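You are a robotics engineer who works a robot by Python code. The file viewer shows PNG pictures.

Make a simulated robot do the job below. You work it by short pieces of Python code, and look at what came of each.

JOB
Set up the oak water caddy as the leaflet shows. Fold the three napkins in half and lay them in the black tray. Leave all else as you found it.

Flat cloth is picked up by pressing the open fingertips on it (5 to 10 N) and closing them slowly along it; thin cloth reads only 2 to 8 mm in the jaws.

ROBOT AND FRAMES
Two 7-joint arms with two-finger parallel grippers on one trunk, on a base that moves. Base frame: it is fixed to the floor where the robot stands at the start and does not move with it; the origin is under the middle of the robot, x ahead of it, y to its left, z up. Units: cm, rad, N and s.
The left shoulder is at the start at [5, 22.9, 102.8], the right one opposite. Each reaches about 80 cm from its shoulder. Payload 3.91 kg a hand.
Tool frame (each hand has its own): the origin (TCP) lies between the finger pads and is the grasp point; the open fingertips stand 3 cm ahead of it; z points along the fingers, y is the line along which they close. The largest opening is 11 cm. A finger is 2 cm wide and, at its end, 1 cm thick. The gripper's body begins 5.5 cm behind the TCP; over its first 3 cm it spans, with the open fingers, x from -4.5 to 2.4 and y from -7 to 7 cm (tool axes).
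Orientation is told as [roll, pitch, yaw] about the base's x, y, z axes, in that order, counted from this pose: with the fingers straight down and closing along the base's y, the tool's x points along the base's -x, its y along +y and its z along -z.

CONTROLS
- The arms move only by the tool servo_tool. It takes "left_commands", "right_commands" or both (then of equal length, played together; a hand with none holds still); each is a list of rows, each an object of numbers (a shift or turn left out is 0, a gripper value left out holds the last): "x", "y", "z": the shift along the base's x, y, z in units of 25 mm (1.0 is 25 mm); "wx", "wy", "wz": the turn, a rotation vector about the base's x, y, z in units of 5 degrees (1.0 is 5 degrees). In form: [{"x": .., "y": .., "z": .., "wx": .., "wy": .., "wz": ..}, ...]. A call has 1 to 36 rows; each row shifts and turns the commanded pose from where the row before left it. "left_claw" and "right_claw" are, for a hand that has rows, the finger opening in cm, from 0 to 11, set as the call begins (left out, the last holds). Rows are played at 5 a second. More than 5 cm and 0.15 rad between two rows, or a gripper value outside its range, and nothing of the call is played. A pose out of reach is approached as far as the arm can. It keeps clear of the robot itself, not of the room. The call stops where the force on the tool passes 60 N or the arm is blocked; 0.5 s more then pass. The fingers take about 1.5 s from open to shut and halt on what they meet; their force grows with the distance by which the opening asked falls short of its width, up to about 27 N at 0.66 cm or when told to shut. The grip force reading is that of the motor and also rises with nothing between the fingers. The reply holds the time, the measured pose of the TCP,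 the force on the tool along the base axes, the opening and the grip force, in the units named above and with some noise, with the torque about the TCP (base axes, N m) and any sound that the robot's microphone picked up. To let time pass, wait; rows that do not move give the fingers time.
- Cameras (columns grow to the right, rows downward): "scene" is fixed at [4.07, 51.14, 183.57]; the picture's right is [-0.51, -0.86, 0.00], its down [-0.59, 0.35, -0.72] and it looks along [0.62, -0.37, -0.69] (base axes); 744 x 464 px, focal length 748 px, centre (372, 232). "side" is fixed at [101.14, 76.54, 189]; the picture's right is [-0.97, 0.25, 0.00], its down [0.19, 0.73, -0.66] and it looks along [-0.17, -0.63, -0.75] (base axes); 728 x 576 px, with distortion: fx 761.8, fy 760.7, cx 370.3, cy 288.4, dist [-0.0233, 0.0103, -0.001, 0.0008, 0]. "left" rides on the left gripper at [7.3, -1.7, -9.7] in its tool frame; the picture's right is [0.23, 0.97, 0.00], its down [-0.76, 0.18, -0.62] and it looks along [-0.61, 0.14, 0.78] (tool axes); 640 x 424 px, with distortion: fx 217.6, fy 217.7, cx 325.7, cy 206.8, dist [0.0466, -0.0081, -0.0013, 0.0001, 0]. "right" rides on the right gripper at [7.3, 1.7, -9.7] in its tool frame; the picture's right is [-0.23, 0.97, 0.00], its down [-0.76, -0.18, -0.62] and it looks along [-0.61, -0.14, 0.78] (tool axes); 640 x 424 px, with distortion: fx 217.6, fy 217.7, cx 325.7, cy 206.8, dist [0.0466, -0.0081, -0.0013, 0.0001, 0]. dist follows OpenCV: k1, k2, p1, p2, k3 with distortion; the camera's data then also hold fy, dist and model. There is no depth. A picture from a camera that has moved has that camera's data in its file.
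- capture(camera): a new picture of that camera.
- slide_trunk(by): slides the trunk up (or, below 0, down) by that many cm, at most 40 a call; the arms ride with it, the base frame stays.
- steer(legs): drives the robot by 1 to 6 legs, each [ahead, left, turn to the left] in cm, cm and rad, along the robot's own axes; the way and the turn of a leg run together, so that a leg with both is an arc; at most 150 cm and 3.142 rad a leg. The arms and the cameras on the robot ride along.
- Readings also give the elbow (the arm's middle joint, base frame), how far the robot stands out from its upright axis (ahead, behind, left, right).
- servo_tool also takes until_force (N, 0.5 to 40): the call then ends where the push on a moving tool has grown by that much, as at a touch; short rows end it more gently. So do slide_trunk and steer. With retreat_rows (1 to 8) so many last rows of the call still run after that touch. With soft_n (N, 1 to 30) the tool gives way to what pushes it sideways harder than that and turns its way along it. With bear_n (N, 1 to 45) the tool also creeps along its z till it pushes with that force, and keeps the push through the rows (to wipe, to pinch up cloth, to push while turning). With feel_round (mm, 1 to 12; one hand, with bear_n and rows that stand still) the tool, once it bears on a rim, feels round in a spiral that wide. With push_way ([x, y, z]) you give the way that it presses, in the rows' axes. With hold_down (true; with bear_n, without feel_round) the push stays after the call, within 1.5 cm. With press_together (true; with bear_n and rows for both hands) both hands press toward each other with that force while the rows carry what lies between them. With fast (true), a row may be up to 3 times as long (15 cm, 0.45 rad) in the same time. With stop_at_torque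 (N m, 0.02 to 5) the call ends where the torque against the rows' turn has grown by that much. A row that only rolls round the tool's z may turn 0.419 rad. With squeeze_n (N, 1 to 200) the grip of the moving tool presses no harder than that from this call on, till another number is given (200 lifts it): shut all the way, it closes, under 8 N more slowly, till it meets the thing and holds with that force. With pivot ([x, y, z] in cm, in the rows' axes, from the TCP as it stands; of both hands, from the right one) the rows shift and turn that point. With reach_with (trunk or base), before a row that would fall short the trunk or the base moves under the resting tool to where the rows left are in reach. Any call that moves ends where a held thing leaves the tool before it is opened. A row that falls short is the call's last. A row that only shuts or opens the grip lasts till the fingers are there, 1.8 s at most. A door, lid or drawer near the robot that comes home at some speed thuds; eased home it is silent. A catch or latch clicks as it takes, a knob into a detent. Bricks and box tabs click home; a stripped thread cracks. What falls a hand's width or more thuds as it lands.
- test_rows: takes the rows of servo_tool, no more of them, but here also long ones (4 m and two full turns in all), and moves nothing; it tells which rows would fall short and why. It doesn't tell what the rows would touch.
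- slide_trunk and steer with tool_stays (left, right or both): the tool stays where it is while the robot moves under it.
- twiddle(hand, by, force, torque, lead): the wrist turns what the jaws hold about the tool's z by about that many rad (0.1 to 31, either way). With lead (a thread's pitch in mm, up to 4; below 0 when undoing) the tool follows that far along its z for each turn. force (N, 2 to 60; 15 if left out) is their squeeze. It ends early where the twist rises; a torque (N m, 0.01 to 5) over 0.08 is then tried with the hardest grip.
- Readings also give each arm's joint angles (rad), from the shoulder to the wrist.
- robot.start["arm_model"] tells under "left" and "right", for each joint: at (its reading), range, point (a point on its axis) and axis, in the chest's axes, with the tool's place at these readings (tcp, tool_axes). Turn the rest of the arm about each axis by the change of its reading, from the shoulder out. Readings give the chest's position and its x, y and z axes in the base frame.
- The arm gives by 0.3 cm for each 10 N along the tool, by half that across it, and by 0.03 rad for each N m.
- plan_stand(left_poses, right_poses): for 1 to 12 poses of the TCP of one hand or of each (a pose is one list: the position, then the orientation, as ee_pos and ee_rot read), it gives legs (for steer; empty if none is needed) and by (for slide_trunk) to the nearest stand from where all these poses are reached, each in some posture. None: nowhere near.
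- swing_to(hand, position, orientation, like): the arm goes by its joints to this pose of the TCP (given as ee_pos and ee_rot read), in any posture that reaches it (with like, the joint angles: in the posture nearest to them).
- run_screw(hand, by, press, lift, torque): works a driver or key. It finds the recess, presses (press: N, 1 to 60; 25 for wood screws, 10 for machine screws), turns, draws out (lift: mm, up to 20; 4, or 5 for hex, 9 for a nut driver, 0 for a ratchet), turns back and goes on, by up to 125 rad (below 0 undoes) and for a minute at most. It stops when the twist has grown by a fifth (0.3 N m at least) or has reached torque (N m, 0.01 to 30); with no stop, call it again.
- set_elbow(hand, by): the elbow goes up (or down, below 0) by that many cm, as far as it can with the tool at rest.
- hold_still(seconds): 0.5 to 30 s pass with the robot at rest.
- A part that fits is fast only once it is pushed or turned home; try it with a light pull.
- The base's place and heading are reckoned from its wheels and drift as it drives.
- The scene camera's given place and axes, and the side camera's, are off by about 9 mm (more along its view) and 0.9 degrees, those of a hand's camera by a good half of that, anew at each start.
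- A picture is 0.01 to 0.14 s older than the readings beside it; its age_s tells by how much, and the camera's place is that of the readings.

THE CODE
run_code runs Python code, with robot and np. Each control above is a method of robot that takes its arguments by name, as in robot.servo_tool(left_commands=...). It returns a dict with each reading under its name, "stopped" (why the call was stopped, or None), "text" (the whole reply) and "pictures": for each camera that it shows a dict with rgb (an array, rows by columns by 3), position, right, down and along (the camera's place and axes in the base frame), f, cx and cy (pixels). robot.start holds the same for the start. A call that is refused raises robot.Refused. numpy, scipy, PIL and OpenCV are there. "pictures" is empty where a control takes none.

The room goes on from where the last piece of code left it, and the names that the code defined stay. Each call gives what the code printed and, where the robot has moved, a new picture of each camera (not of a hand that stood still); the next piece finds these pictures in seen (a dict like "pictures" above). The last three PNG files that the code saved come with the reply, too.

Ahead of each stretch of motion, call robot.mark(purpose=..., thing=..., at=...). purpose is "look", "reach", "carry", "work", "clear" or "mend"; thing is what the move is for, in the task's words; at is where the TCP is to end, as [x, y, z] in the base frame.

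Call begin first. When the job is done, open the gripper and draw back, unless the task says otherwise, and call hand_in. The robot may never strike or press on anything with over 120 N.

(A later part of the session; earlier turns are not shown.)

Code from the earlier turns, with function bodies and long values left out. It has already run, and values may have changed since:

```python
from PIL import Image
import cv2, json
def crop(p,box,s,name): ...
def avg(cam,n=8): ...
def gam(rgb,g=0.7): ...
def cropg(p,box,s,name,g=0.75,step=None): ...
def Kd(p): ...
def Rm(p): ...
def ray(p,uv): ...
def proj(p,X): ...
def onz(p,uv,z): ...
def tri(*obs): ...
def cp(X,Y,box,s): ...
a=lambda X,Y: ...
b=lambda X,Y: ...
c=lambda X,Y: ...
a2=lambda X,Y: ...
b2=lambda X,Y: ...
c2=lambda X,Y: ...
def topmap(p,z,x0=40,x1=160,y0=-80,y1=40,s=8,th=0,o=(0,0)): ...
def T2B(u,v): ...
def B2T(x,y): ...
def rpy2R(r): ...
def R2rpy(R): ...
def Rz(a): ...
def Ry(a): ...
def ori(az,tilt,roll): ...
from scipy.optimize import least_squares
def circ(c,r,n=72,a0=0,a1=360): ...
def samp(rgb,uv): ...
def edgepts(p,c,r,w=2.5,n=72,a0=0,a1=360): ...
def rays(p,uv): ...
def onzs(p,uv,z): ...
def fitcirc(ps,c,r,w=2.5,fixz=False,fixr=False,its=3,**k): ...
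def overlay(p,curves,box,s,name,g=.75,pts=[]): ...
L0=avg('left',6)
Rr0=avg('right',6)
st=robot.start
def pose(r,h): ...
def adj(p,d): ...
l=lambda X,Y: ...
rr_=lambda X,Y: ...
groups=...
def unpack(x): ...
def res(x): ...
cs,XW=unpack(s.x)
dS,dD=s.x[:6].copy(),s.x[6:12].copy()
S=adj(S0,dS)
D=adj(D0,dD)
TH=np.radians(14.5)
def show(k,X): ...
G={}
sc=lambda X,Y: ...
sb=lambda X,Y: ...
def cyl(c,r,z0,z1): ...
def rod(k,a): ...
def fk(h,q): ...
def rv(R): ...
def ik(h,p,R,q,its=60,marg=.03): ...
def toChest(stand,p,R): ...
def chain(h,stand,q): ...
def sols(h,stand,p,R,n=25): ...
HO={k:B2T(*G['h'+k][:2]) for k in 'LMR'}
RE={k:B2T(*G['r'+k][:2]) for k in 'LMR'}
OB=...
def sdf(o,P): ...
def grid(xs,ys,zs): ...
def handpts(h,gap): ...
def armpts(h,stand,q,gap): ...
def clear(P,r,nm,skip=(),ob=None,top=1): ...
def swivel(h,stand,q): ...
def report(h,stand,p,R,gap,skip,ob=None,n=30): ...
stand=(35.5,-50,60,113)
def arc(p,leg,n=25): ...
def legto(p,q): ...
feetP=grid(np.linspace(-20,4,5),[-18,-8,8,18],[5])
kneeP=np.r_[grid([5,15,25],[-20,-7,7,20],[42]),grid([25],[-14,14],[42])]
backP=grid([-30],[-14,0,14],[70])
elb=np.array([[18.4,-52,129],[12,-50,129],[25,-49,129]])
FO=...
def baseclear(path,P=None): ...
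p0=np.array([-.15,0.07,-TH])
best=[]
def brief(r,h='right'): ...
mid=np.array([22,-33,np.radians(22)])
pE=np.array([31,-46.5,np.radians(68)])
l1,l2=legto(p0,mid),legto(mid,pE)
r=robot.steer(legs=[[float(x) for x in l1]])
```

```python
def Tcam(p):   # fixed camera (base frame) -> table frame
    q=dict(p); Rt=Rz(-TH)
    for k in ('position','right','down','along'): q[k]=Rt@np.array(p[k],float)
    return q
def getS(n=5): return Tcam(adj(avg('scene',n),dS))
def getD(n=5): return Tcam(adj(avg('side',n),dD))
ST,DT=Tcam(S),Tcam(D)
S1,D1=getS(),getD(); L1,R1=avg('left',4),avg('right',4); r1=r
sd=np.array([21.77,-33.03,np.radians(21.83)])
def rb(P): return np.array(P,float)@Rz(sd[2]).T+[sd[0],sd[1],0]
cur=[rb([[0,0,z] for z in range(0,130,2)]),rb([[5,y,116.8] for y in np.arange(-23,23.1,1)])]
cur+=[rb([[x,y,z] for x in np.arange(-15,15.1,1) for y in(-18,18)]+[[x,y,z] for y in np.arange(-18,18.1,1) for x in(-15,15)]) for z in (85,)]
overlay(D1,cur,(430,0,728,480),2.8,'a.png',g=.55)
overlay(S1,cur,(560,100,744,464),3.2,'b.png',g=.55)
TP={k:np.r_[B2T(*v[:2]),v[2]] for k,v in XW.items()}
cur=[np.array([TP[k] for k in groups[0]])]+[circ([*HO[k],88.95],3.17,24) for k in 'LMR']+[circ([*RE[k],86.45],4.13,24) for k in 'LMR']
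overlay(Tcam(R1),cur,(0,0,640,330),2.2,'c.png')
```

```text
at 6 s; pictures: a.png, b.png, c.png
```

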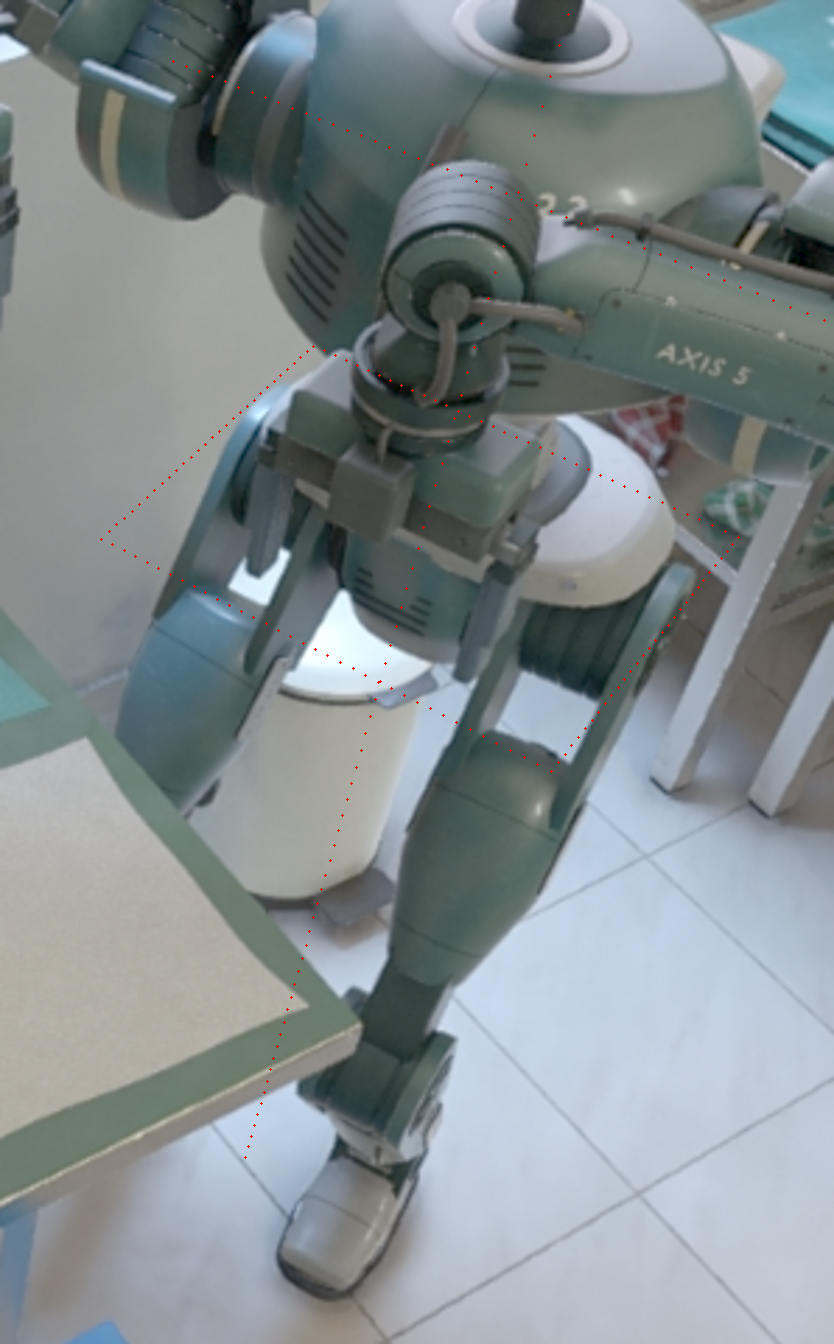

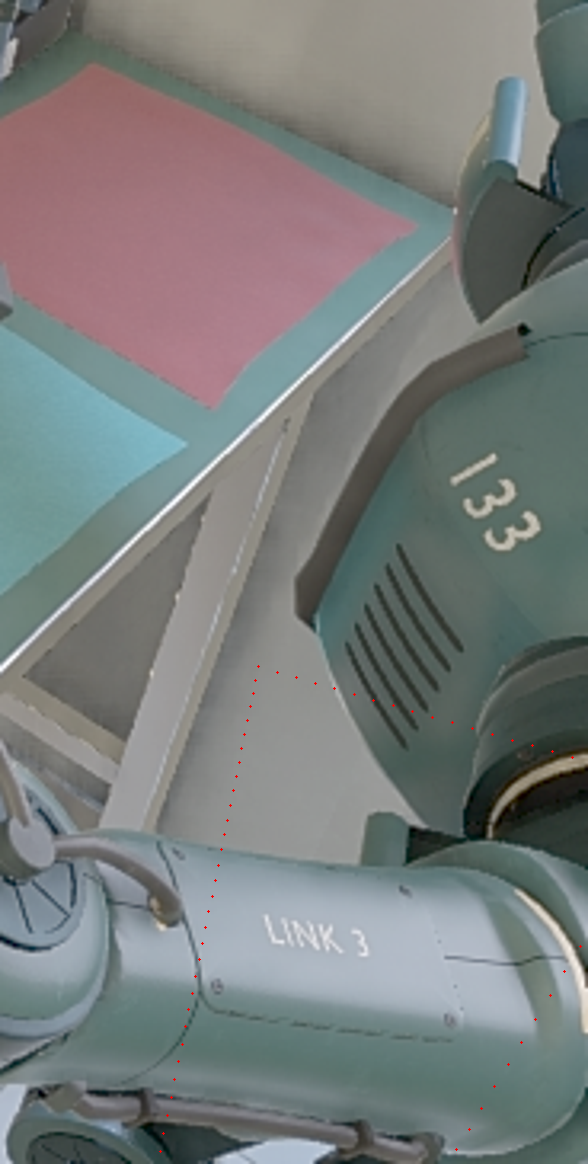

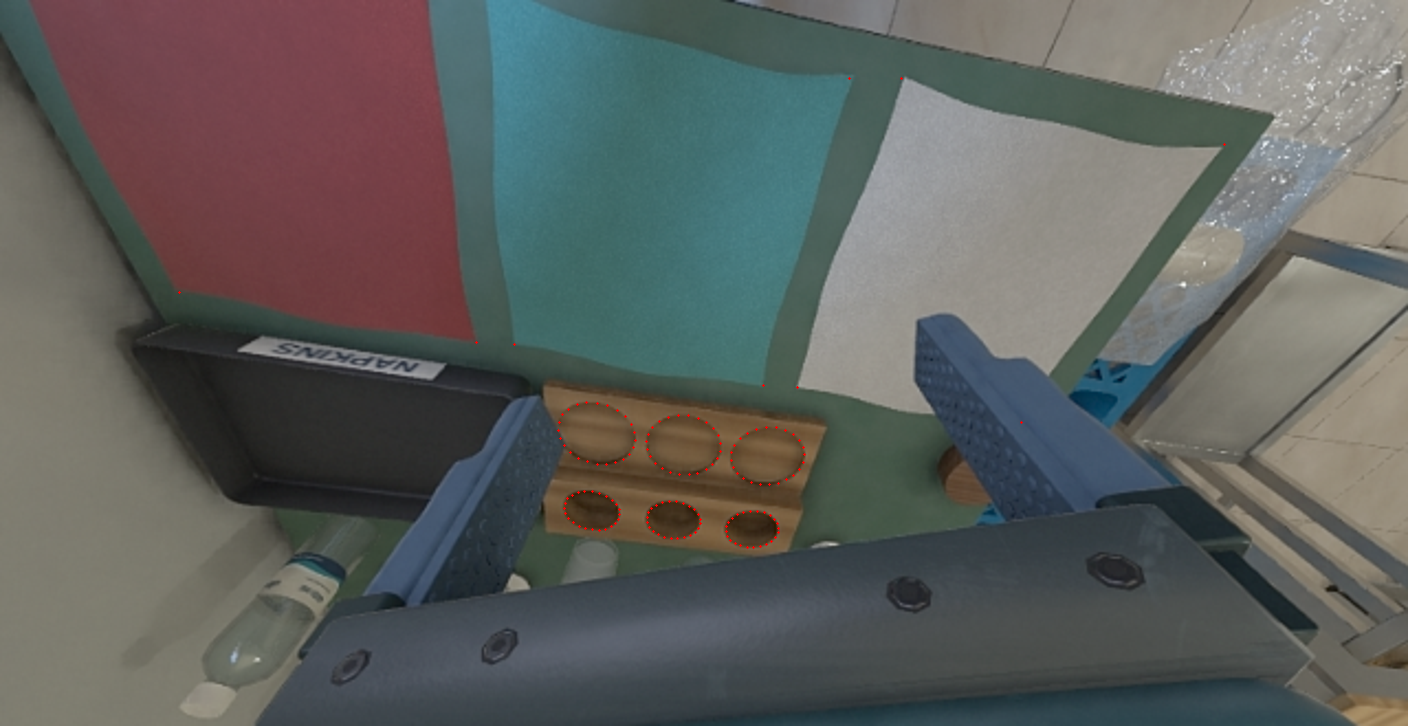

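```python
def ony(p,uv,y):
    o,v=ray(p,uv); Rr=Rz(sd[2]); o=Rr.T@(o-[sd[0],sd[1],0]); v=Rr.T@v; return o+v*(y-o[1])/v[1]
k=lambda X,Y:cp(X,Y,(430,0),2.8)
for n,uv,ys in [('hipL outer top',k(680,570),(18,20,22)),('hipR outer top',k(262,398),(-18,-20,-22)),('thighL top',k(495,735),(13.4,)),('thighR top',k(205,595),(-13.4,)),('thighL front',k(470,860),(13.4,)),('kneeL',k(365,1090),(13.4,)),('cover',k(600,603),(13,16,19)),('cover side',k(672,530),(16,19)),('plateR low',k(158,615),(-18,-20,-22)),('plateL low',k(562,830),(18,20,22)),('belly',k(400,645),(0,))]:
    print(n,[ony(D1,uv,y) for y in ys])
print('pairs'); 
for n,(u1,u2) in dict(plateTop=(k(680,570),k(275,395)),plateLow=(k(560,828),k(160,613))).items():
    for y in (17,18,19,20,21): print(n,y,ony(D1,u1,y),ony(D1,u2,-y))
print('chest front',ony(S1,cp(300,600,(560,100),3.2),0))
```

```text
hipL outer top [array([ 0.58, 18.  , 92.77]), array([ 11.08,  20.  , 101.37]), array([ 21.59,  22.  , 109.97])]
hipR outer top [array([ -7.36, -18.  ,  84.39]), array([-11.67, -20.  ,  80.8 ]), array([-15.97, -22.  ,  77.21])]
thighL top [array([13.84, 13.4 , 84.43])]
thighR top [array([  5.88, -13.4 ,  75.56])]
thighL front [array([ 8.72, 13.4 , 66.46])]
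kneeL [array([15.5 , 13.4 , 43.34])]
cover [array([-3.12, 13.  , 84.03]), array([10.17, 16.  , 95.54]), array([ 23.46,  19.  , 107.04])]
cover side [array([-2.13, 16.  , 93.34]), array([ 12.66,  19.  , 105.12])]
plateR low [array([  4.17, -18.  ,  69.36]), array([  0.26, -20.  ,  65.26]), array([ -3.65, -22.  ,  61.16])]
plateL low [array([ 4.6 , 18.  , 69.61]), array([14.74, 20.  , 80.27]), array([24.89, 22.  , 90.94])]
belly [array([-2.06,  0.  , 72.48])]
pairs
plateTop 17 [-4.67 17.   88.47] [ -7.44 -17.    85.13]
plateTop 18 [ 0.58 18.   92.77] [ -9.63 -18.    83.32]
plateTop 19 [ 5.83 19.   97.07] [-11.83 -19.    81.5 ]
plateTop 20 [ 11.08  20.   101.37] [-14.02 -20.    79.69]
plateTop 21 [ 16.34  21.   105.67] [-16.21 -21.    77.88]
plateLow 17 [ 0.51 17.   65.41] [  5.84 -17.    71.42]
plateLow 18 [ 5.54 18.   70.69] [  3.88 -18.    69.37]
plateLow 19 [10.57 19.   75.97] [  1.92 -19.    67.32]
plateLow 20 [15.6  20.   81.26] [ -0.04 -20.    65.27]
plateLow 21 [20.63 21.   86.54] [ -2.   -21.    63.22]
chest front [ 16.49   0.   108.29]
at 6 s; pictures: none, as the robot has not moved
```

```python
kneeP=np.r_[grid([10,20],[-19,-8,8,19],[42]),grid([11],[-19,19],[68])]; hipP=np.r_[grid([-12,-6,0],[-18,18],[83]),grid([9],[-18.5,18.5],[76])]
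FO['top']=('box',52.8,135,-88.4,-.7,81.3,85); FO['apron']=('box',57.3,131,-86,-22,73,82)
def bpose(r): return np.r_[B2T(*r['robot x, y, heading'][:2]),r['robot x, y, heading'][2]-TH]
pE=np.array([34,-51,np.radians(65)]); pn=bpose(r); l2=legto(pn,pE)
print(l2,baseclear(arc(pn,l2),np.r_[feetP,kneeP,backP,elb,hipP]))
r=robot.steer(legs=[[float(x) for x in l2]]); brief(r); print(bpose(r)*[1,1,57.3])
```

```text
[np.float64(-3.548466386828807), np.float64(-21.9706066991678), np.float64(0.753536755335492)] {'bin': 5.2, 'pedal': 6.0, 'legL': 13.0, 'legR': 16.7, 'pallet': 28.0, 'wall': 4.9, 'top': 2.5, 'apron': 2.7}
stopped: stopped in leg 1: the robot was blocked (the scanner: something stands in the base's way); the commanded pose is now the measured one | t 11.1 | base [34.19, -33.26, 0.916] chest [34.29, -33.13, 116.77] out [44.0, 30.0, 45.0, 52.0]
   right ee_pos [72.99, -18.08, 119.03]   right ee_rot [-0.005, 0.005, 0.923]   right force [0.0, -0.1, -0.1]   right ft_torque [0.01, -0.01, -0.01]   right finger_gap 11.02   right grasp_force 0.1   right joint angles [2.491, 0.885, -1.953, 1.963, -0.923, 1.703, -2.136]   right elbow [81.8, -46.2, 133.08]
['stops so far: 1', "stopped in leg 1: the robot was blocked (the scanner: something stands in the base's way); the commanded pose is now the measured one"]
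[ 24.77 -40.76  37.99]
at 11 s; pictures: scene, right, left, side
```

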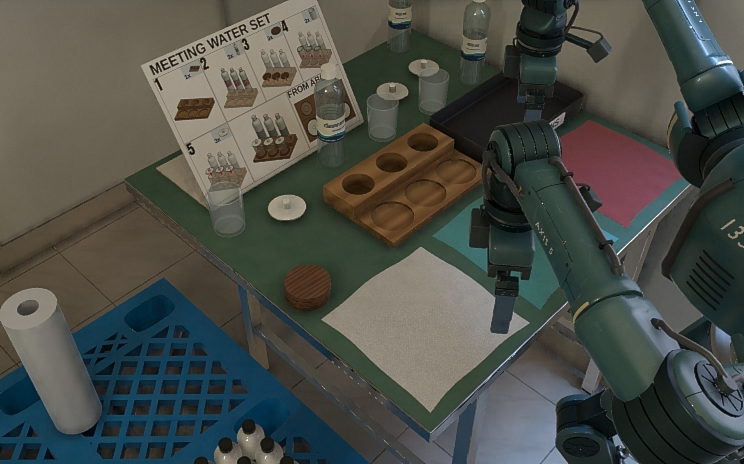

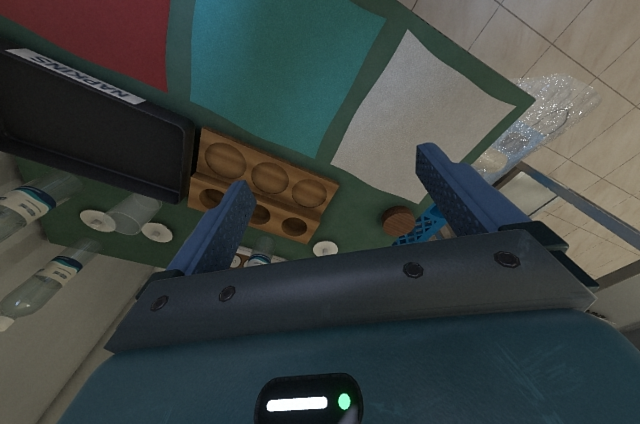

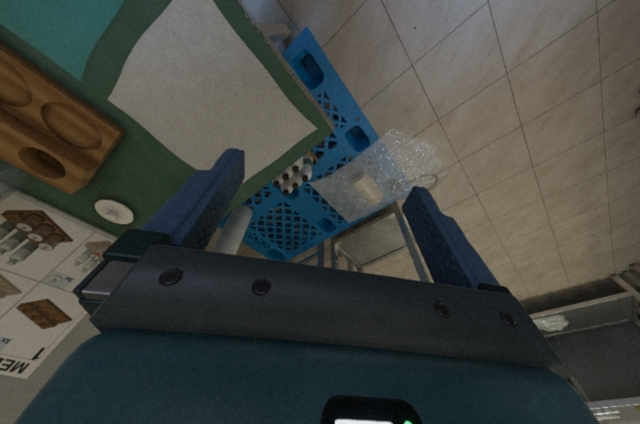

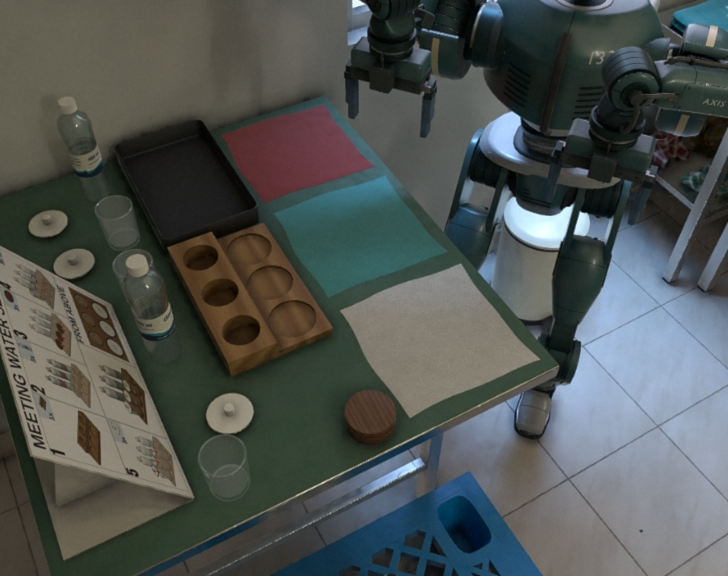

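```python
D2=getD(); R2=avg('right',4); L2=avg('left',4); r2=r
ims=[cropg(p,(480,170,620,350),3.4,'a.png',g=.6) for p in (DT,D1,D2)]
im=Image.new('RGB',(ims[0].width*3,ims[0].height)); [im.paste(x,(i*x.width,0)) for i,x in enumerate(ims)]; im.save('a.png')
pn=bpose(r)
def probe(sp,z=116.8,L=77):
    out={}
    for h,s_ in (('left',1),('right',-1)):
        sh=np.array([*sp[:2],z])+Rz(sp[2])@[5,22.9*s_,0]; ps=[]
        for az in (0,50,100,135):
            A=np.degrees(sp[2]+TH)+s_*az; R=ori(A,88,0 if az<200 else 180); p=Rz(TH)@sh+L*R[:,2]
            ps.append([float(x) for x in (*p,*R2rpy(R))])
        out[h+'_poses']=ps
    q=robot.plan_stand(**out)
    if q['legs'] is None: return None
    p=pn
    for lg in q['legs']: p=arc(p,lg)[-1]
    return p*[1,1,57.3],q['by']
for a_,l_ in [(0,-7.5),(0,-15),(7.5,-7.5),(7.5,-15)]:
    for t in (0,15,30,45):
        sp=arc(pn,[a_,l_,0])[-1]+[0,0,np.radians(t)]; print(sp*[1,1,57.3],probe(sp,L=74))
```

```text
[ 29.39 -46.67  37.99] None
[ 29.39 -46.67  52.99] None
[ 29.39 -46.67  67.99] None
[ 29.39 -46.67  82.99] None
[ 34.   -52.58  37.99] None
[ 34.   -52.58  52.99] None
[ 34.   -52.58  67.99] (array([ 34.  , -52.58,  68.01]), -20.0)
[ 34.   -52.58  82.99] None
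[ 35.3  -42.06  37.99] None
[ 35.3  -42.06  52.99] None
[ 35.3  -42.06  67.99] None
[ 35.3  -42.06  82.99] None
[ 39.92 -47.97  37.99] None
[ 39.92 -47.97  52.99] None
[ 39.92 -47.97  67.99] None
[ 39.92 -47.97  82.99] None
at 11 s; pictures: scene, side, a.png
```

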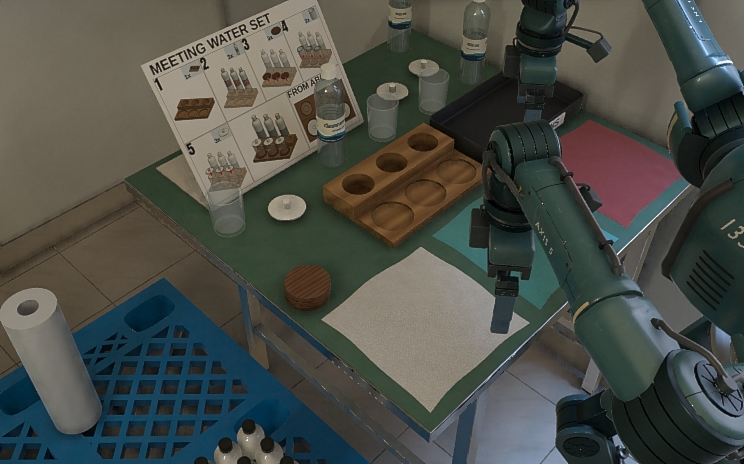

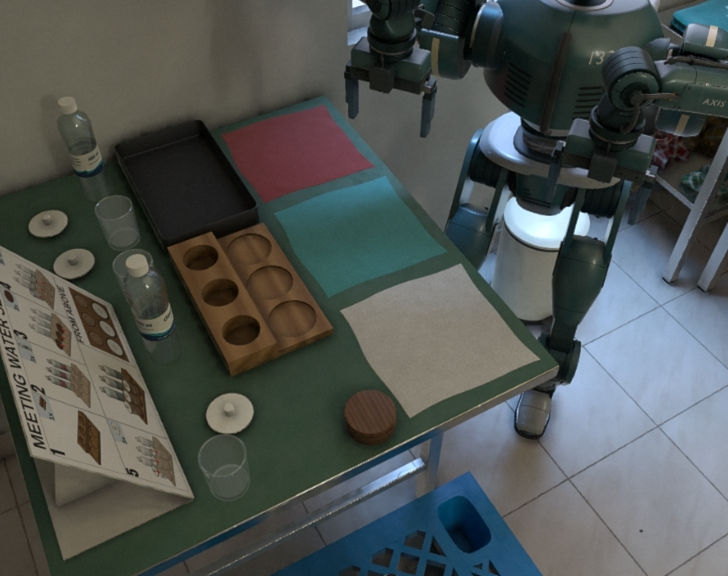

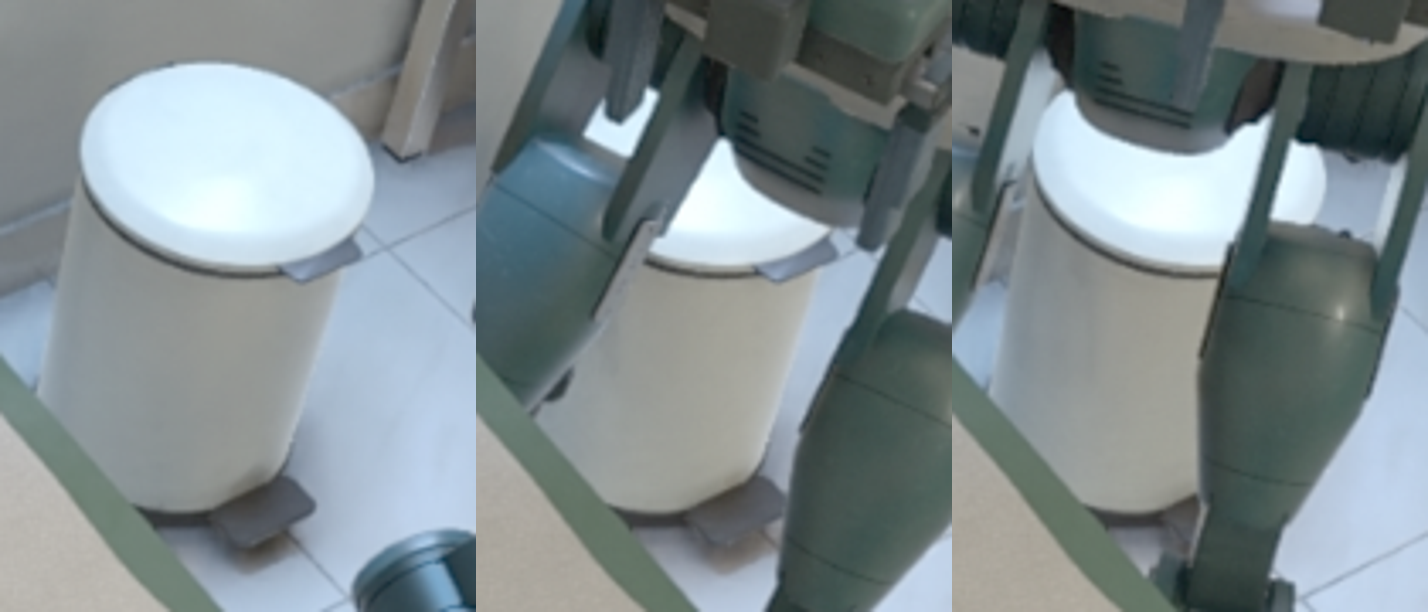

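```python
def discclear(path):
    A=np.c_[path[:,:2],np.full(len(path),5.)]; return {k:round(float(sdf(FO[k],A).min()-30),1) for k in ('bin','pedal','legL','legR','pallet','wall')}
m1=np.array([30.5,-43.8,np.radians(48)]); pE=np.array([34,-51.5,np.radians(65)])
l1,l2=legto(pn,m1),legto(m1,pE); path=np.r_[arc(pn,l1),arc(m1,l2)]
print(discclear(path[3:]),baseclear(path,np.r_[feetP,kneeP,elb,hipP]))
r=robot.steer(legs=[[float(x) for x in l1],[float(x) for x in l2]]); brief(r); print(bpose(r)*[1,1,57.3])
```

```text
{'bin': 0.5, 'pedal': 1.3, 'legL': 2.3, 'legR': 9.2, 'pallet': 2.0, 'wall': 7.5} {'bin': 5.6, 'pedal': 8.7, 'legL': 11.4, 'legR': 16.5, 'pallet': 28.4, 'wall': 11.8, 'top': 2.5, 'apron': 2.7}
stopped: stopped in leg 2: the robot was blocked (the scanner: something stands in the base's way); the commanded pose is now the measured one | t 16.5 | base [43.71, -39.19, 1.305] chest [44.14, -39.38, 116.76] out [44.0, 30.0, 45.0, 52.0]
   right ee_pos [74.32, -10.9, 118.99]   right ee_rot [-0.005, 0.005, 1.309]   right force [-0.2, 0.0, 0.0]   right ft_torque [-0.01, -0.03, 0.0]   right finger_gap 11.02   right grasp_force 0.2   right joint angles [2.491, 0.885, -1.953, 1.963, -0.923, 1.703, -2.136]   right elbow [93.09, -33.7, 133.1]
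['stops so far: 2', "stopped in leg 2: the robot was blocked (the scanner: something stands in the base's way); the commanded pose is now the measured one"]
[ 32.51 -48.89  60.28]
at 17 s; pictures: scene, right, left, side
```

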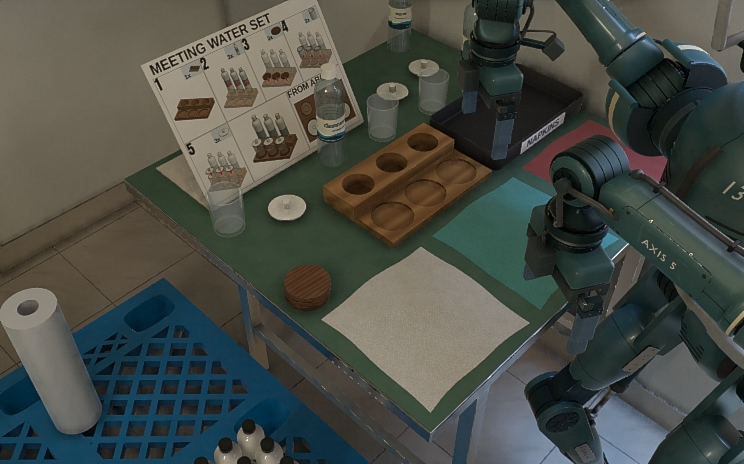

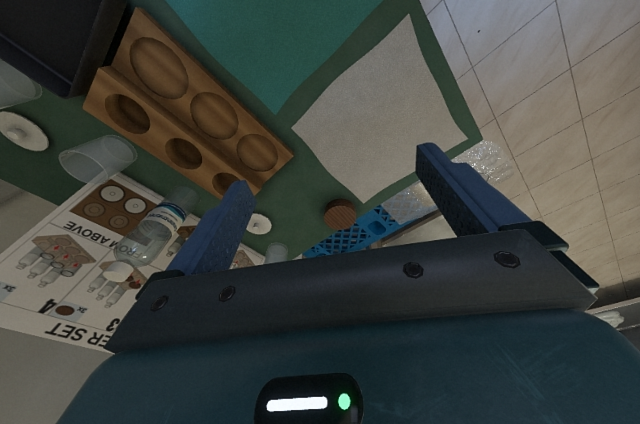

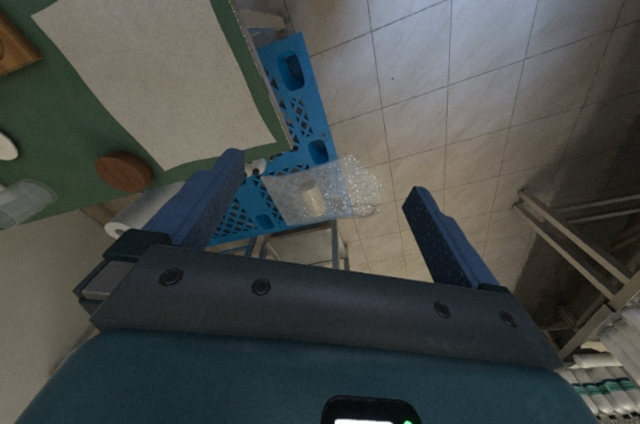

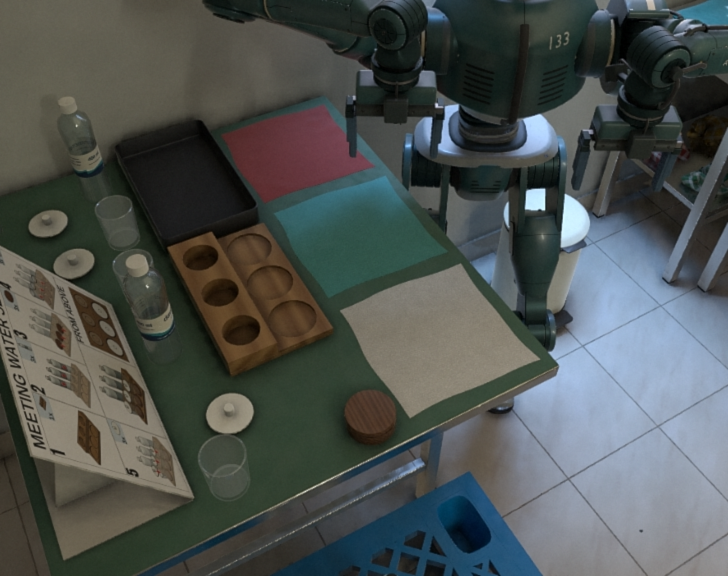

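```python
r3=r; R3=avg('right',4); L3=avg('left',4); D3=getD(); S3=getS()
def curve_edges(p,Pts,Tan,w=3,mask=None):
    uv=proj(p,Pts); t=proj(p,Pts+.05*Tan)-uv; t/=np.linalg.norm(t,axis=1)[:,None]+1e-12; nn=np.c_[t[:,1],-t[:,0]]
    H,W=p['rgb'].shape[:2]; cc=(Pts-p['position'])@Rm(p).T
    ok=(cc[:,2]>2)&(cc[:,0]**2+cc[:,1]**2<3.3*cc[:,2]**2)&(uv[:,0]>w+2)&(uv[:,0]<W-w-3)&(uv[:,1]>w+2)&(uv[:,1]<H-w-3)
    uv=np.where(ok[:,None],uv,10)
    if mask is not None: ok&=~mask[uv[:,1].astype(int),uv[:,0].astype(int)]
    s=np.arange(-w,w+.01,.1); Q=uv[:,None]+s[None,:,None]*nn[:,None]
    I=np.sqrt(np.maximum(samp(p['rgb'],Q),0)); g=np.linalg.norm(np.gradient(I,axis=1),axis=2)*10; i=g.argmax(1)
    ok&=(i>0)&(i<len(s)-1)
    return Q[np.arange(len(Q)),i],nn,g.max(1),ok
def circT(c,r,n=48):
    P=circ(c,r,n); d=P-np.array(c); return P,np.c_[-d[:,1],d[:,0],np.zeros(n)]/r
NAP={}
for nm,ks in dict(white=('whFL','whFR','whBR','whBL'),teal=('tealFL','tealFR','tealBR','tealBL'),red=('redFL','redFR','redBR','redBL')).items():
    Ps=[];Ts=[]
    for i in range(4):
        A,B=TP[ks[i]].copy(),TP[ks[(i+1)%4]].copy(); A[2]=B[2]=85.02; P=np.linspace(A,B,18)[1:-1]; T=np.tile((B-A)/np.linalg.norm(B-A),(16,1))
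        e,nn,g,ok=curve_edges(DT,P,T,6); P2=onzs(DT,e,85.02); T2=np.gradient(P2,axis=0); T2/=np.linalg.norm(T2,axis=1)[:,None]; Ps.append(P2[ok]);Ts.append(T2[ok])
    NAP[nm]=(np.concatenate(Ps),np.concatenate(Ts))
FE=dict(NAP); FE.update({'h'+k:circT([*HO[k],88.95],3.16) for k in 'LMR'}); FE.update({'r'+k:circT([*RE[k],86.45],4.12) for k in 'LMR'}); FE['coast']=circT([85.75,-6.35,88.15],3.97)
def handmask(h,gap,p=None):
    m=np.zeros((424,640),np.uint8); sy=1 if h=='right' else -1
    cam=dict(position=np.array([7.3,1.7*sy,-9.7]),right=[-.228*sy,.974,0],down=[-.764,-.178*sy,-.62],along=[-.605,-.141*sy,.784],f=217.6,fy=217.7,cx=325.7,cy=206.8,dist=[.0466,-.0081,-.0013,.0001,0])
    for s_ in (1,-1):
        for P in (grid([-1.3,1.3],[s_*(gap/2-.3),s_*(gap/2+1.4)],[0,3.3]),grid([-1.4,1.4],[s_*(gap/2-.3),s_*(gap/2+2.3)],[-5,1.3])):
            cv2.fillConvexPoly(m,cv2.convexHull(proj(cam,P).astype(np.int32)),1)
    poly=[(90,350),(135,275),(570,215),(640,300),(640,424),(0,424)] if h=='right' else [(70,300),(110,225),(520,280),(580,370),(640,424),(0,424)]
    cv2.fillPoly(m,[np.array(poly,np.int32)],1); return m.astype(bool)
def fitcam(p,keys,mask=None,ws=(7,3,2),sp=1.5,sr=.02):
    d=np.zeros(6); P=np.concatenate([FE[k][0] for k in keys]); T=np.concatenate([FE[k][1] for k in keys])
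    for w in ws:
        e,nn,g,ok=curve_edges(adj(p,d),P,T,w,mask); ok&=g>.25
        f=lambda x:np.r_[((proj(adj(p,x),P[ok])-e[ok])*nn[ok]).sum(1)/.5,x[:3]/sp,x[3:]/sr]
        s=least_squares(f,d,loss='cauchy',x_scale=[1,1,1,.02,.02,.02]); d=s.x
    return adj(p,d),d,(P[ok],e[ok],nn[ok]),np.median(np.abs(s.fun[:-6]))*.5
CAL=[]
for h,p,rr in (('right',R1,r1),('left',L1,r1),('right',R2,r2),('left',L2,r2),('right',R3,r3),('left',L3,r3)):
    q,d,ob,e=fitcam(Tcam(p),list(FE),handmask(h,11)); print(h,d*[1,1,1,57.3,57.3,57.3],len(ob[0]),round(e,2)); CAL.append((h,Tcam(p),rr,ob,q))
overlay(CAL[4][4],[v[0] for v in FE.values()],(0,0,640,330),2.2,'a.png')
cropg(D3,(380,100,620,420),4,'b.png',g=.6); cropg(S3,(480,200,744,464),4,'c.png',g=.6)
```

```text
right [ 0.44 -0.19  0.14  0.08  0.41  0.35] 422 0.2
left [-0.17 -0.44 -0.2   0.54 -0.15 -0.26] 283 0.22
right [ 0.45 -0.31  0.06  0.19  0.37  0.45] 382 0.19
left [-0.04 -0.73 -0.13  0.8   0.05 -0.18] 176 0.2
right [ 0.32 -0.28  0.01  0.09  0.27  0.48] 388 0.2
left [ 0.52 -1.24  0.36  1.13  1.05  0.1 ] 63 0.17
at 17 s; pictures: a.png, b.png, c.png
```

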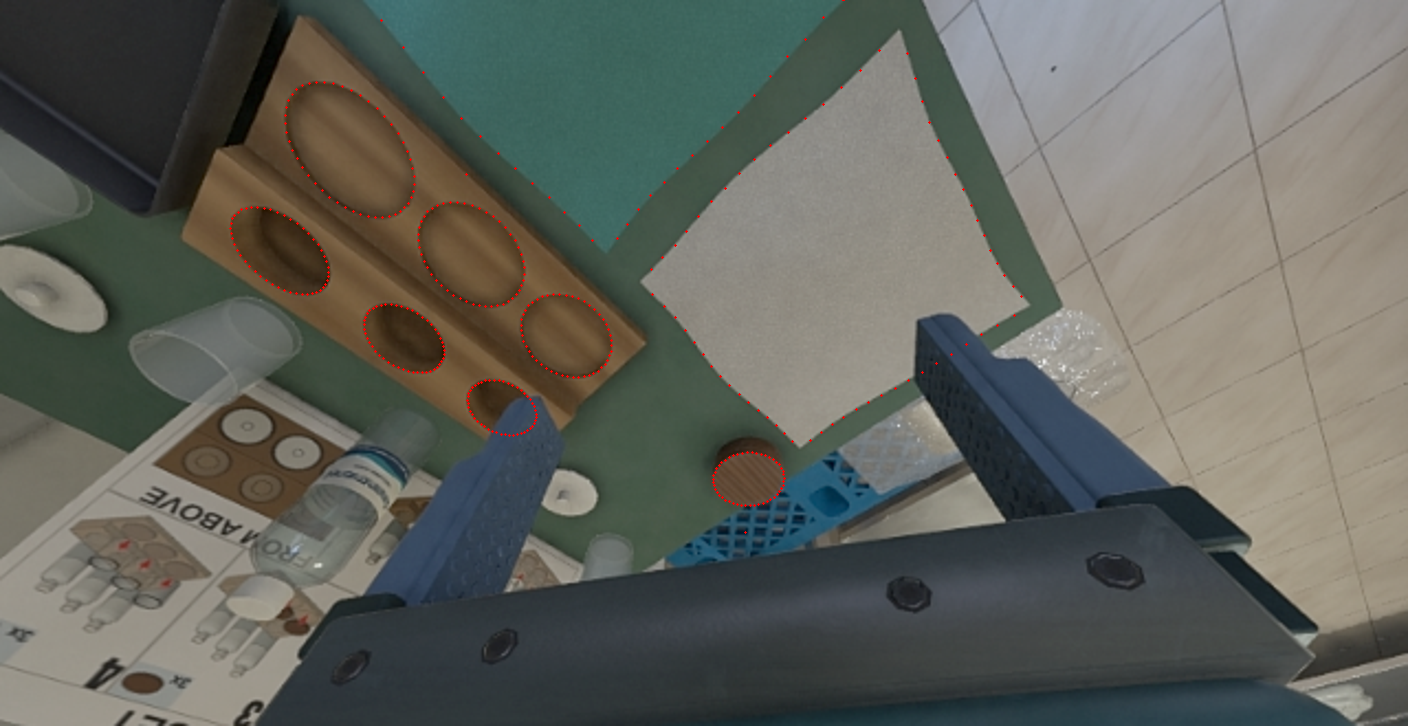

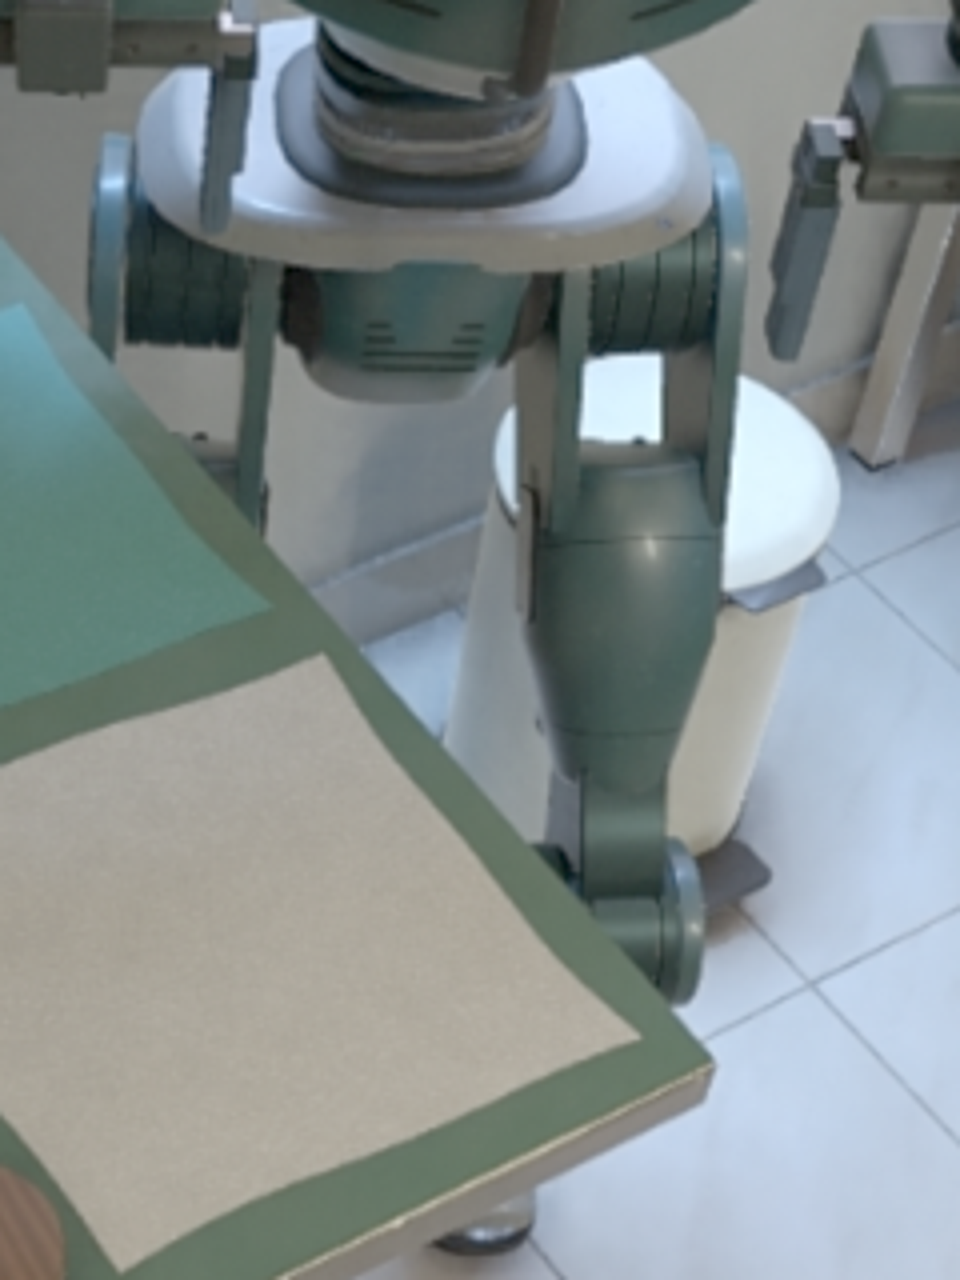

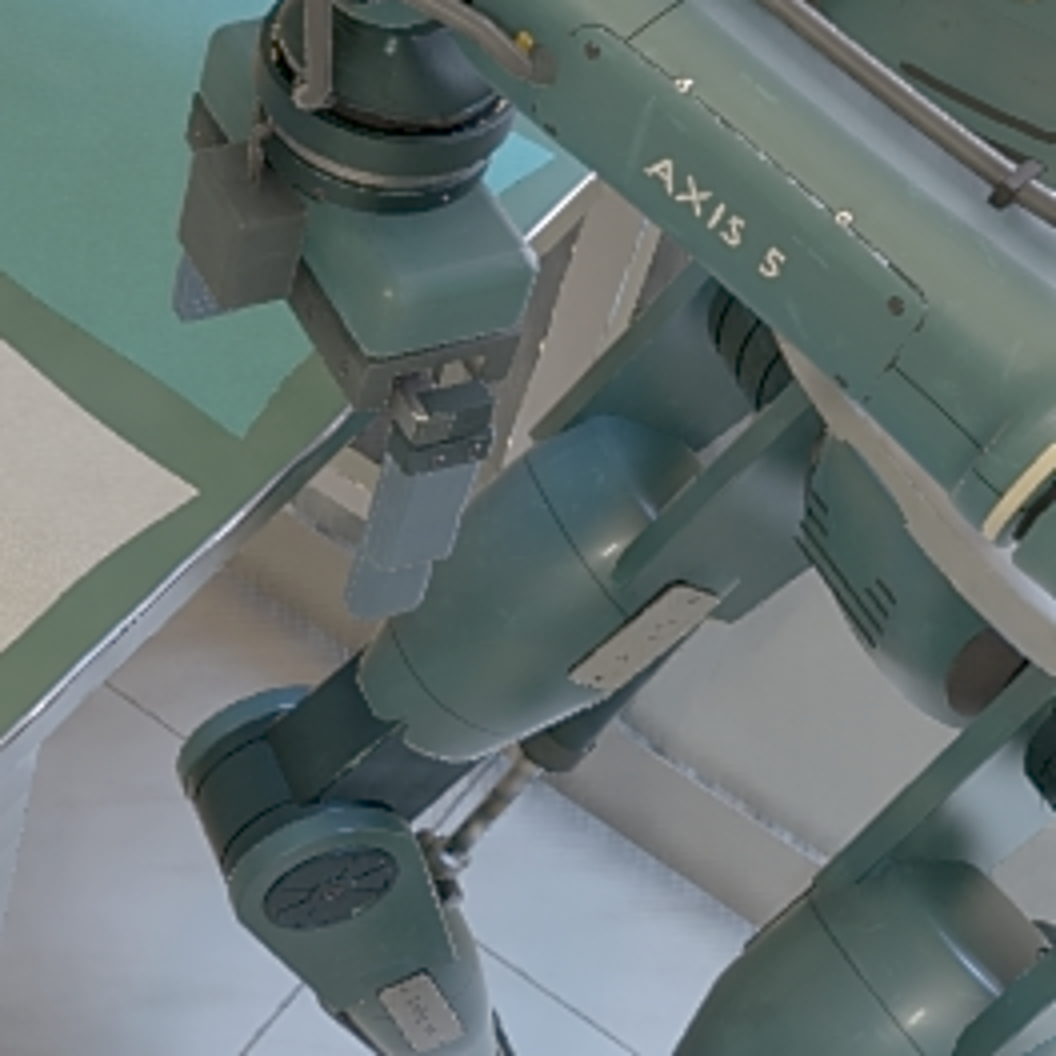

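```python
pn=bpose(r); pE=np.array([35.2,-51.6,np.radians(68)]); l1=legto(pn,pE); print(l1,discclear(arc(pn,l1)))
r=robot.steer(legs=[[float(x) for x in l1]]); brief(r); print(bpose(r)*[1,1,57.3])
```

```text
[np.float64(-1.2677304173825916), np.float64(-3.611515458476473), np.float64(0.13489663289532206)] {'bin': 2.3, 'pedal': 6.6, 'legL': 3.9, 'legR': 8.4, 'pallet': 5.2, 'wall': 7.4}
stopped: stopped in leg 1: the robot was blocked (the scanner: something stands in the base's way); the commanded pose is now the measured one | t 18.2 | base [43.71, -39.19, 1.305] chest [44.14, -39.38, 116.76] out [44.0, 30.0, 45.0, 52.0]
   right ee_pos [74.32, -10.9, 118.99]   right ee_rot [-0.005, 0.005, 1.309]   right force [-0.1, -0.1, -0.1]   right ft_torque [0.01, -0.02, -0.01]   right finger_gap 11.02   right grasp_force 0.1   right joint angles [2.491, 0.885, -1.953, 1.963, -0.923, 1.703, -2.136]   right elbow [93.09, -33.7, 133.1]
['stops so far: 3', "stopped in leg 1: the robot was blocked (the scanner: something stands in the base's way); the commanded pose is now the measured one"]
[ 32.51 -48.89  60.28]
at 18 s; pictures: scene, side
```

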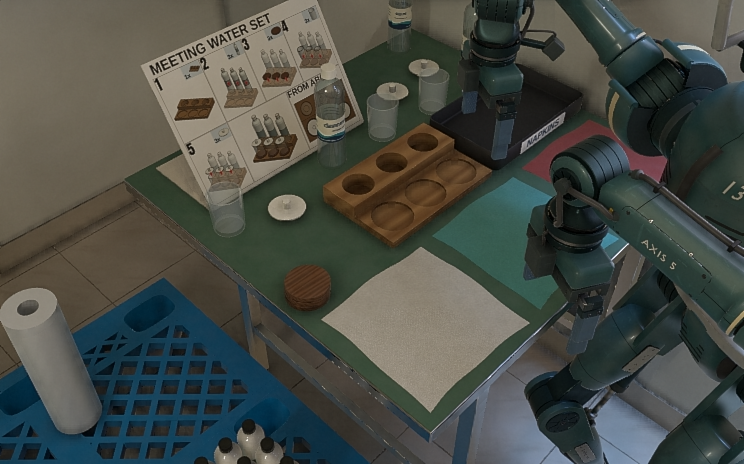

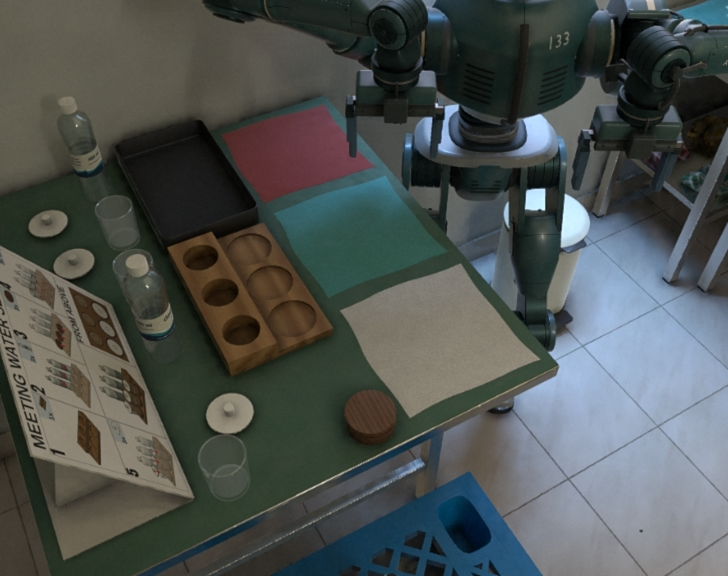

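```python
def stand_of(r):
    c_=np.array(r['chest position']); ax=np.array(r['chest axes']); return (*B2T(*c_[:2]),np.degrees(np.arctan2(ax[0][1],ax[0][0])-TH),c_[2])
stand=stand_of(r); print(stand, chain('right',stand,r['right_joint angles'])[0],B2T(*r['right_ee_pos'][:2]),chain('right',stand,r['right_joint angles'])[2][1])
def toB(p,R): return Rz(TH)@np.array(p,float),Rz(TH)@R
def P6(p,R): p,R=toB(p,R); return [float(x) for x in (*p,*R2rpy(R))]
def ask(**k):
    q=robot.plan_stand(**k)
    if q['legs'] is None: return None
    p=bpose(r)
    for lg in q['legs']: p=arc(p,lg)[-1]
    return p*[1,1,57.3],q['by']
for t in (70,80,88):
    for short in (0,1.5,3):
        R=ori(-16,t,0); p=np.array([130.4,-77.9,101])-short*np.r_[R[:2,2],0]
        print(t,short,ask(right_poses=[P6(p,R)]),np.linalg.norm(p-19*R[:,2]-chain('right',stand,r['right_joint angles'])[2][1]))
def tpose(r,h):
    p,R=pose(r,h); return Rz(-TH)@p,Rz(-TH)@R
def onerow(p0,R0_,p1,R1_):
    d=Rz(TH)@(p1-p0)/2.5; w=Rz(TH)@rv(R1_@R0_.T)/np.radians(5); return dict(zip(('x','y','z','wx','wy','wz'),[float(x) for x in (*d,*w)]))
pc,Rc=tpose(r,'right'); R=ori(-16,78,0); pa=np.array([115,-73.5,105]); pb=np.array([129.4,-77.6,101.])
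print(robot.test_rows(right_commands=[onerow(pc,Rc,pa,R),onerow(pa,R,pb,R)])['text'])
```

```text
(np.float64(32.874072286625776), np.float64(-49.17742745705293), np.float64(60.270006615237456), np.float64(116.76)) [ 69.21 -29.12 119.06] [ 69.22 -29.16] [ 55.24 -56.19 116.76]
70 0 None 61.084813687745026
70 1.5 None 59.69195739191399
70 3 (array([ 32.51, -48.89,  60.28]), -10.0) 58.29990301266926
80 0 None 60.81175111535937
80 1.5 None 59.366659789339266
80 3 (array([ 32.51, -48.89,  60.28]), -10.0) 57.92318899859242
88 0 None 61.13762968125661
88 1.5 (array([ 32.51, -48.89,  60.28]), -10.0) 59.68611907447918
88 3 (array([ 32.51, -48.89,  60.28]), -10.0) 58.23701895200705
right hand would fall short: row 1, 2 (row 1: joint 1, 6 at its end (1 is at the shoulder); short by 45.6 cm and 1.274 rad; another posture of the arm reaches the last pose; with reach_with the robot looks for a place from which the rows are in reach)
at 18 s; pictures: scene, side
```

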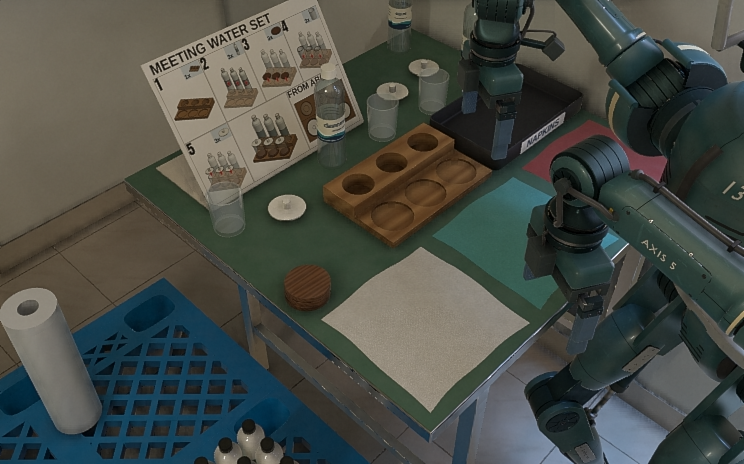

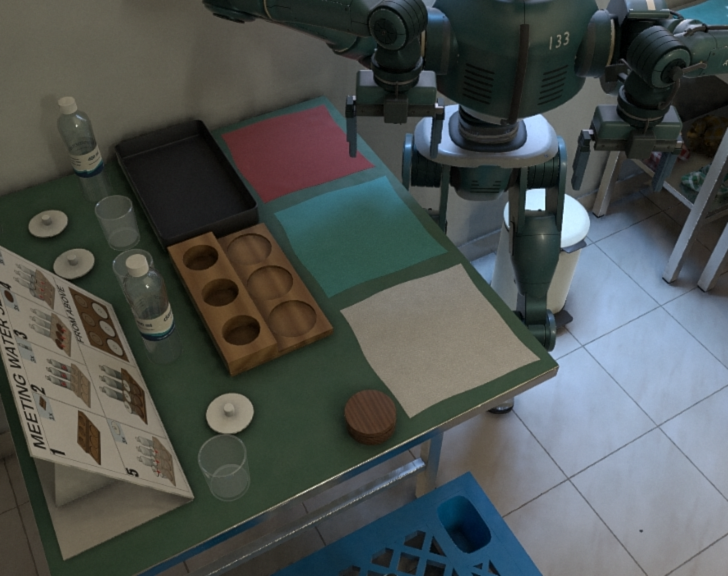

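```python
from scipy.spatial.transform import Slerp
from scipy.ndimage import gaussian_filter1d
def toolcam(p,rr,h):
    t,R=pose(rr,h); q=dict(p); q['position']=R.T@(np.array(p['position'])-t)
    for k in ('right','down','along'): q[k]=R.T@np.array(p[k])
    return q
for h,p,rr in (('right',Rr0,st),('right',R3,r3),('left',L0,st),('left',L3,r3)):
    q=toolcam(p,rr,h); print(h,q['position'],np.round(Rm(q),3).ravel().tolist())
def fingerlines(gap):
    out=[]
    for s_ in (1,-1):
        y=s_*gap/2
        for x in (-1,1): out.append(np.linspace([x,y,-3],[x,y,3],25))
        out.append(np.linspace([-1,y,3],[1,y,3],9)); out.append(np.linspace([1,y,3],[1,y+s_,3],5)); out.append(np.linspace([1,y+s_,3],[1,y+s_,.8],9))
    return out
def mounted(p,rr,h,d):  # fitted cam pose expressed in tool frame
    pass
q=toolcam(R1,r1,'right')
im1=overlay(q,fingerlines(11.02),(160,165,270,285),6.5,'a.png',g=.6); im2=overlay(q,fingerlines(11.02),(400,130,510,250),6.5,'a.png',g=.6)
im=Image.new('RGB',(im1.width*2,im1.height)); im.paste(im1,(0,0)); im.paste(im2,(im1.width,0)); im.save('a.png')
q=toolcam(L3,r3,'left')
im1=overlay(q,fingerlines(11.02),(160,135,270,255),6.5,'b.png',g=.5); im2=overlay(q,fingerlines(11.02),(390,170,500,290),6.5,'b.png',g=.5)
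im=Image.new('RGB',(im1.width*2,im1.height)); im.paste(im1,(0,0)); im.paste(im2,(im1.width,0)); im.save('b.png')
t,R=tpose(r3,'right'); tl,Rl=tpose(r3,'left')
im1=overlay(D3,[x@R.T+t for x in fingerlines(11.02)],(335,90,455,175),8,'c.png',g=.6); im2=overlay(S3,[x@R.T+t for x in fingerlines(11.02)],(440,80,560,165),8,'c.png',g=.5)
im=Image.new('RGB',(im1.width,im1.height*2)); im.paste(im1,(0,0)); im.paste(im2,(0,im1.height)); im.save('c.png')
```

```text
right [ 7.35  1.69 -9.66] [-0.229, 0.974, -0.0, -0.76, -0.179, -0.625, -0.608, -0.143, 0.781]
right [ 7.33  1.79 -9.69] [-0.229, 0.973, 0.002, -0.761, -0.178, -0.624, -0.607, -0.145, 0.781]
left [ 7.37 -1.65 -9.77] [0.226, 0.974, 0.0, -0.761, 0.176, -0.625, -0.609, 0.141, 0.781]
left [ 7.29 -1.61 -9.78] [0.226, 0.974, 0.002, -0.762, 0.178, -0.623, -0.607, 0.139, 0.782]
at 18 s; pictures: a.png, b.png, c.png
```

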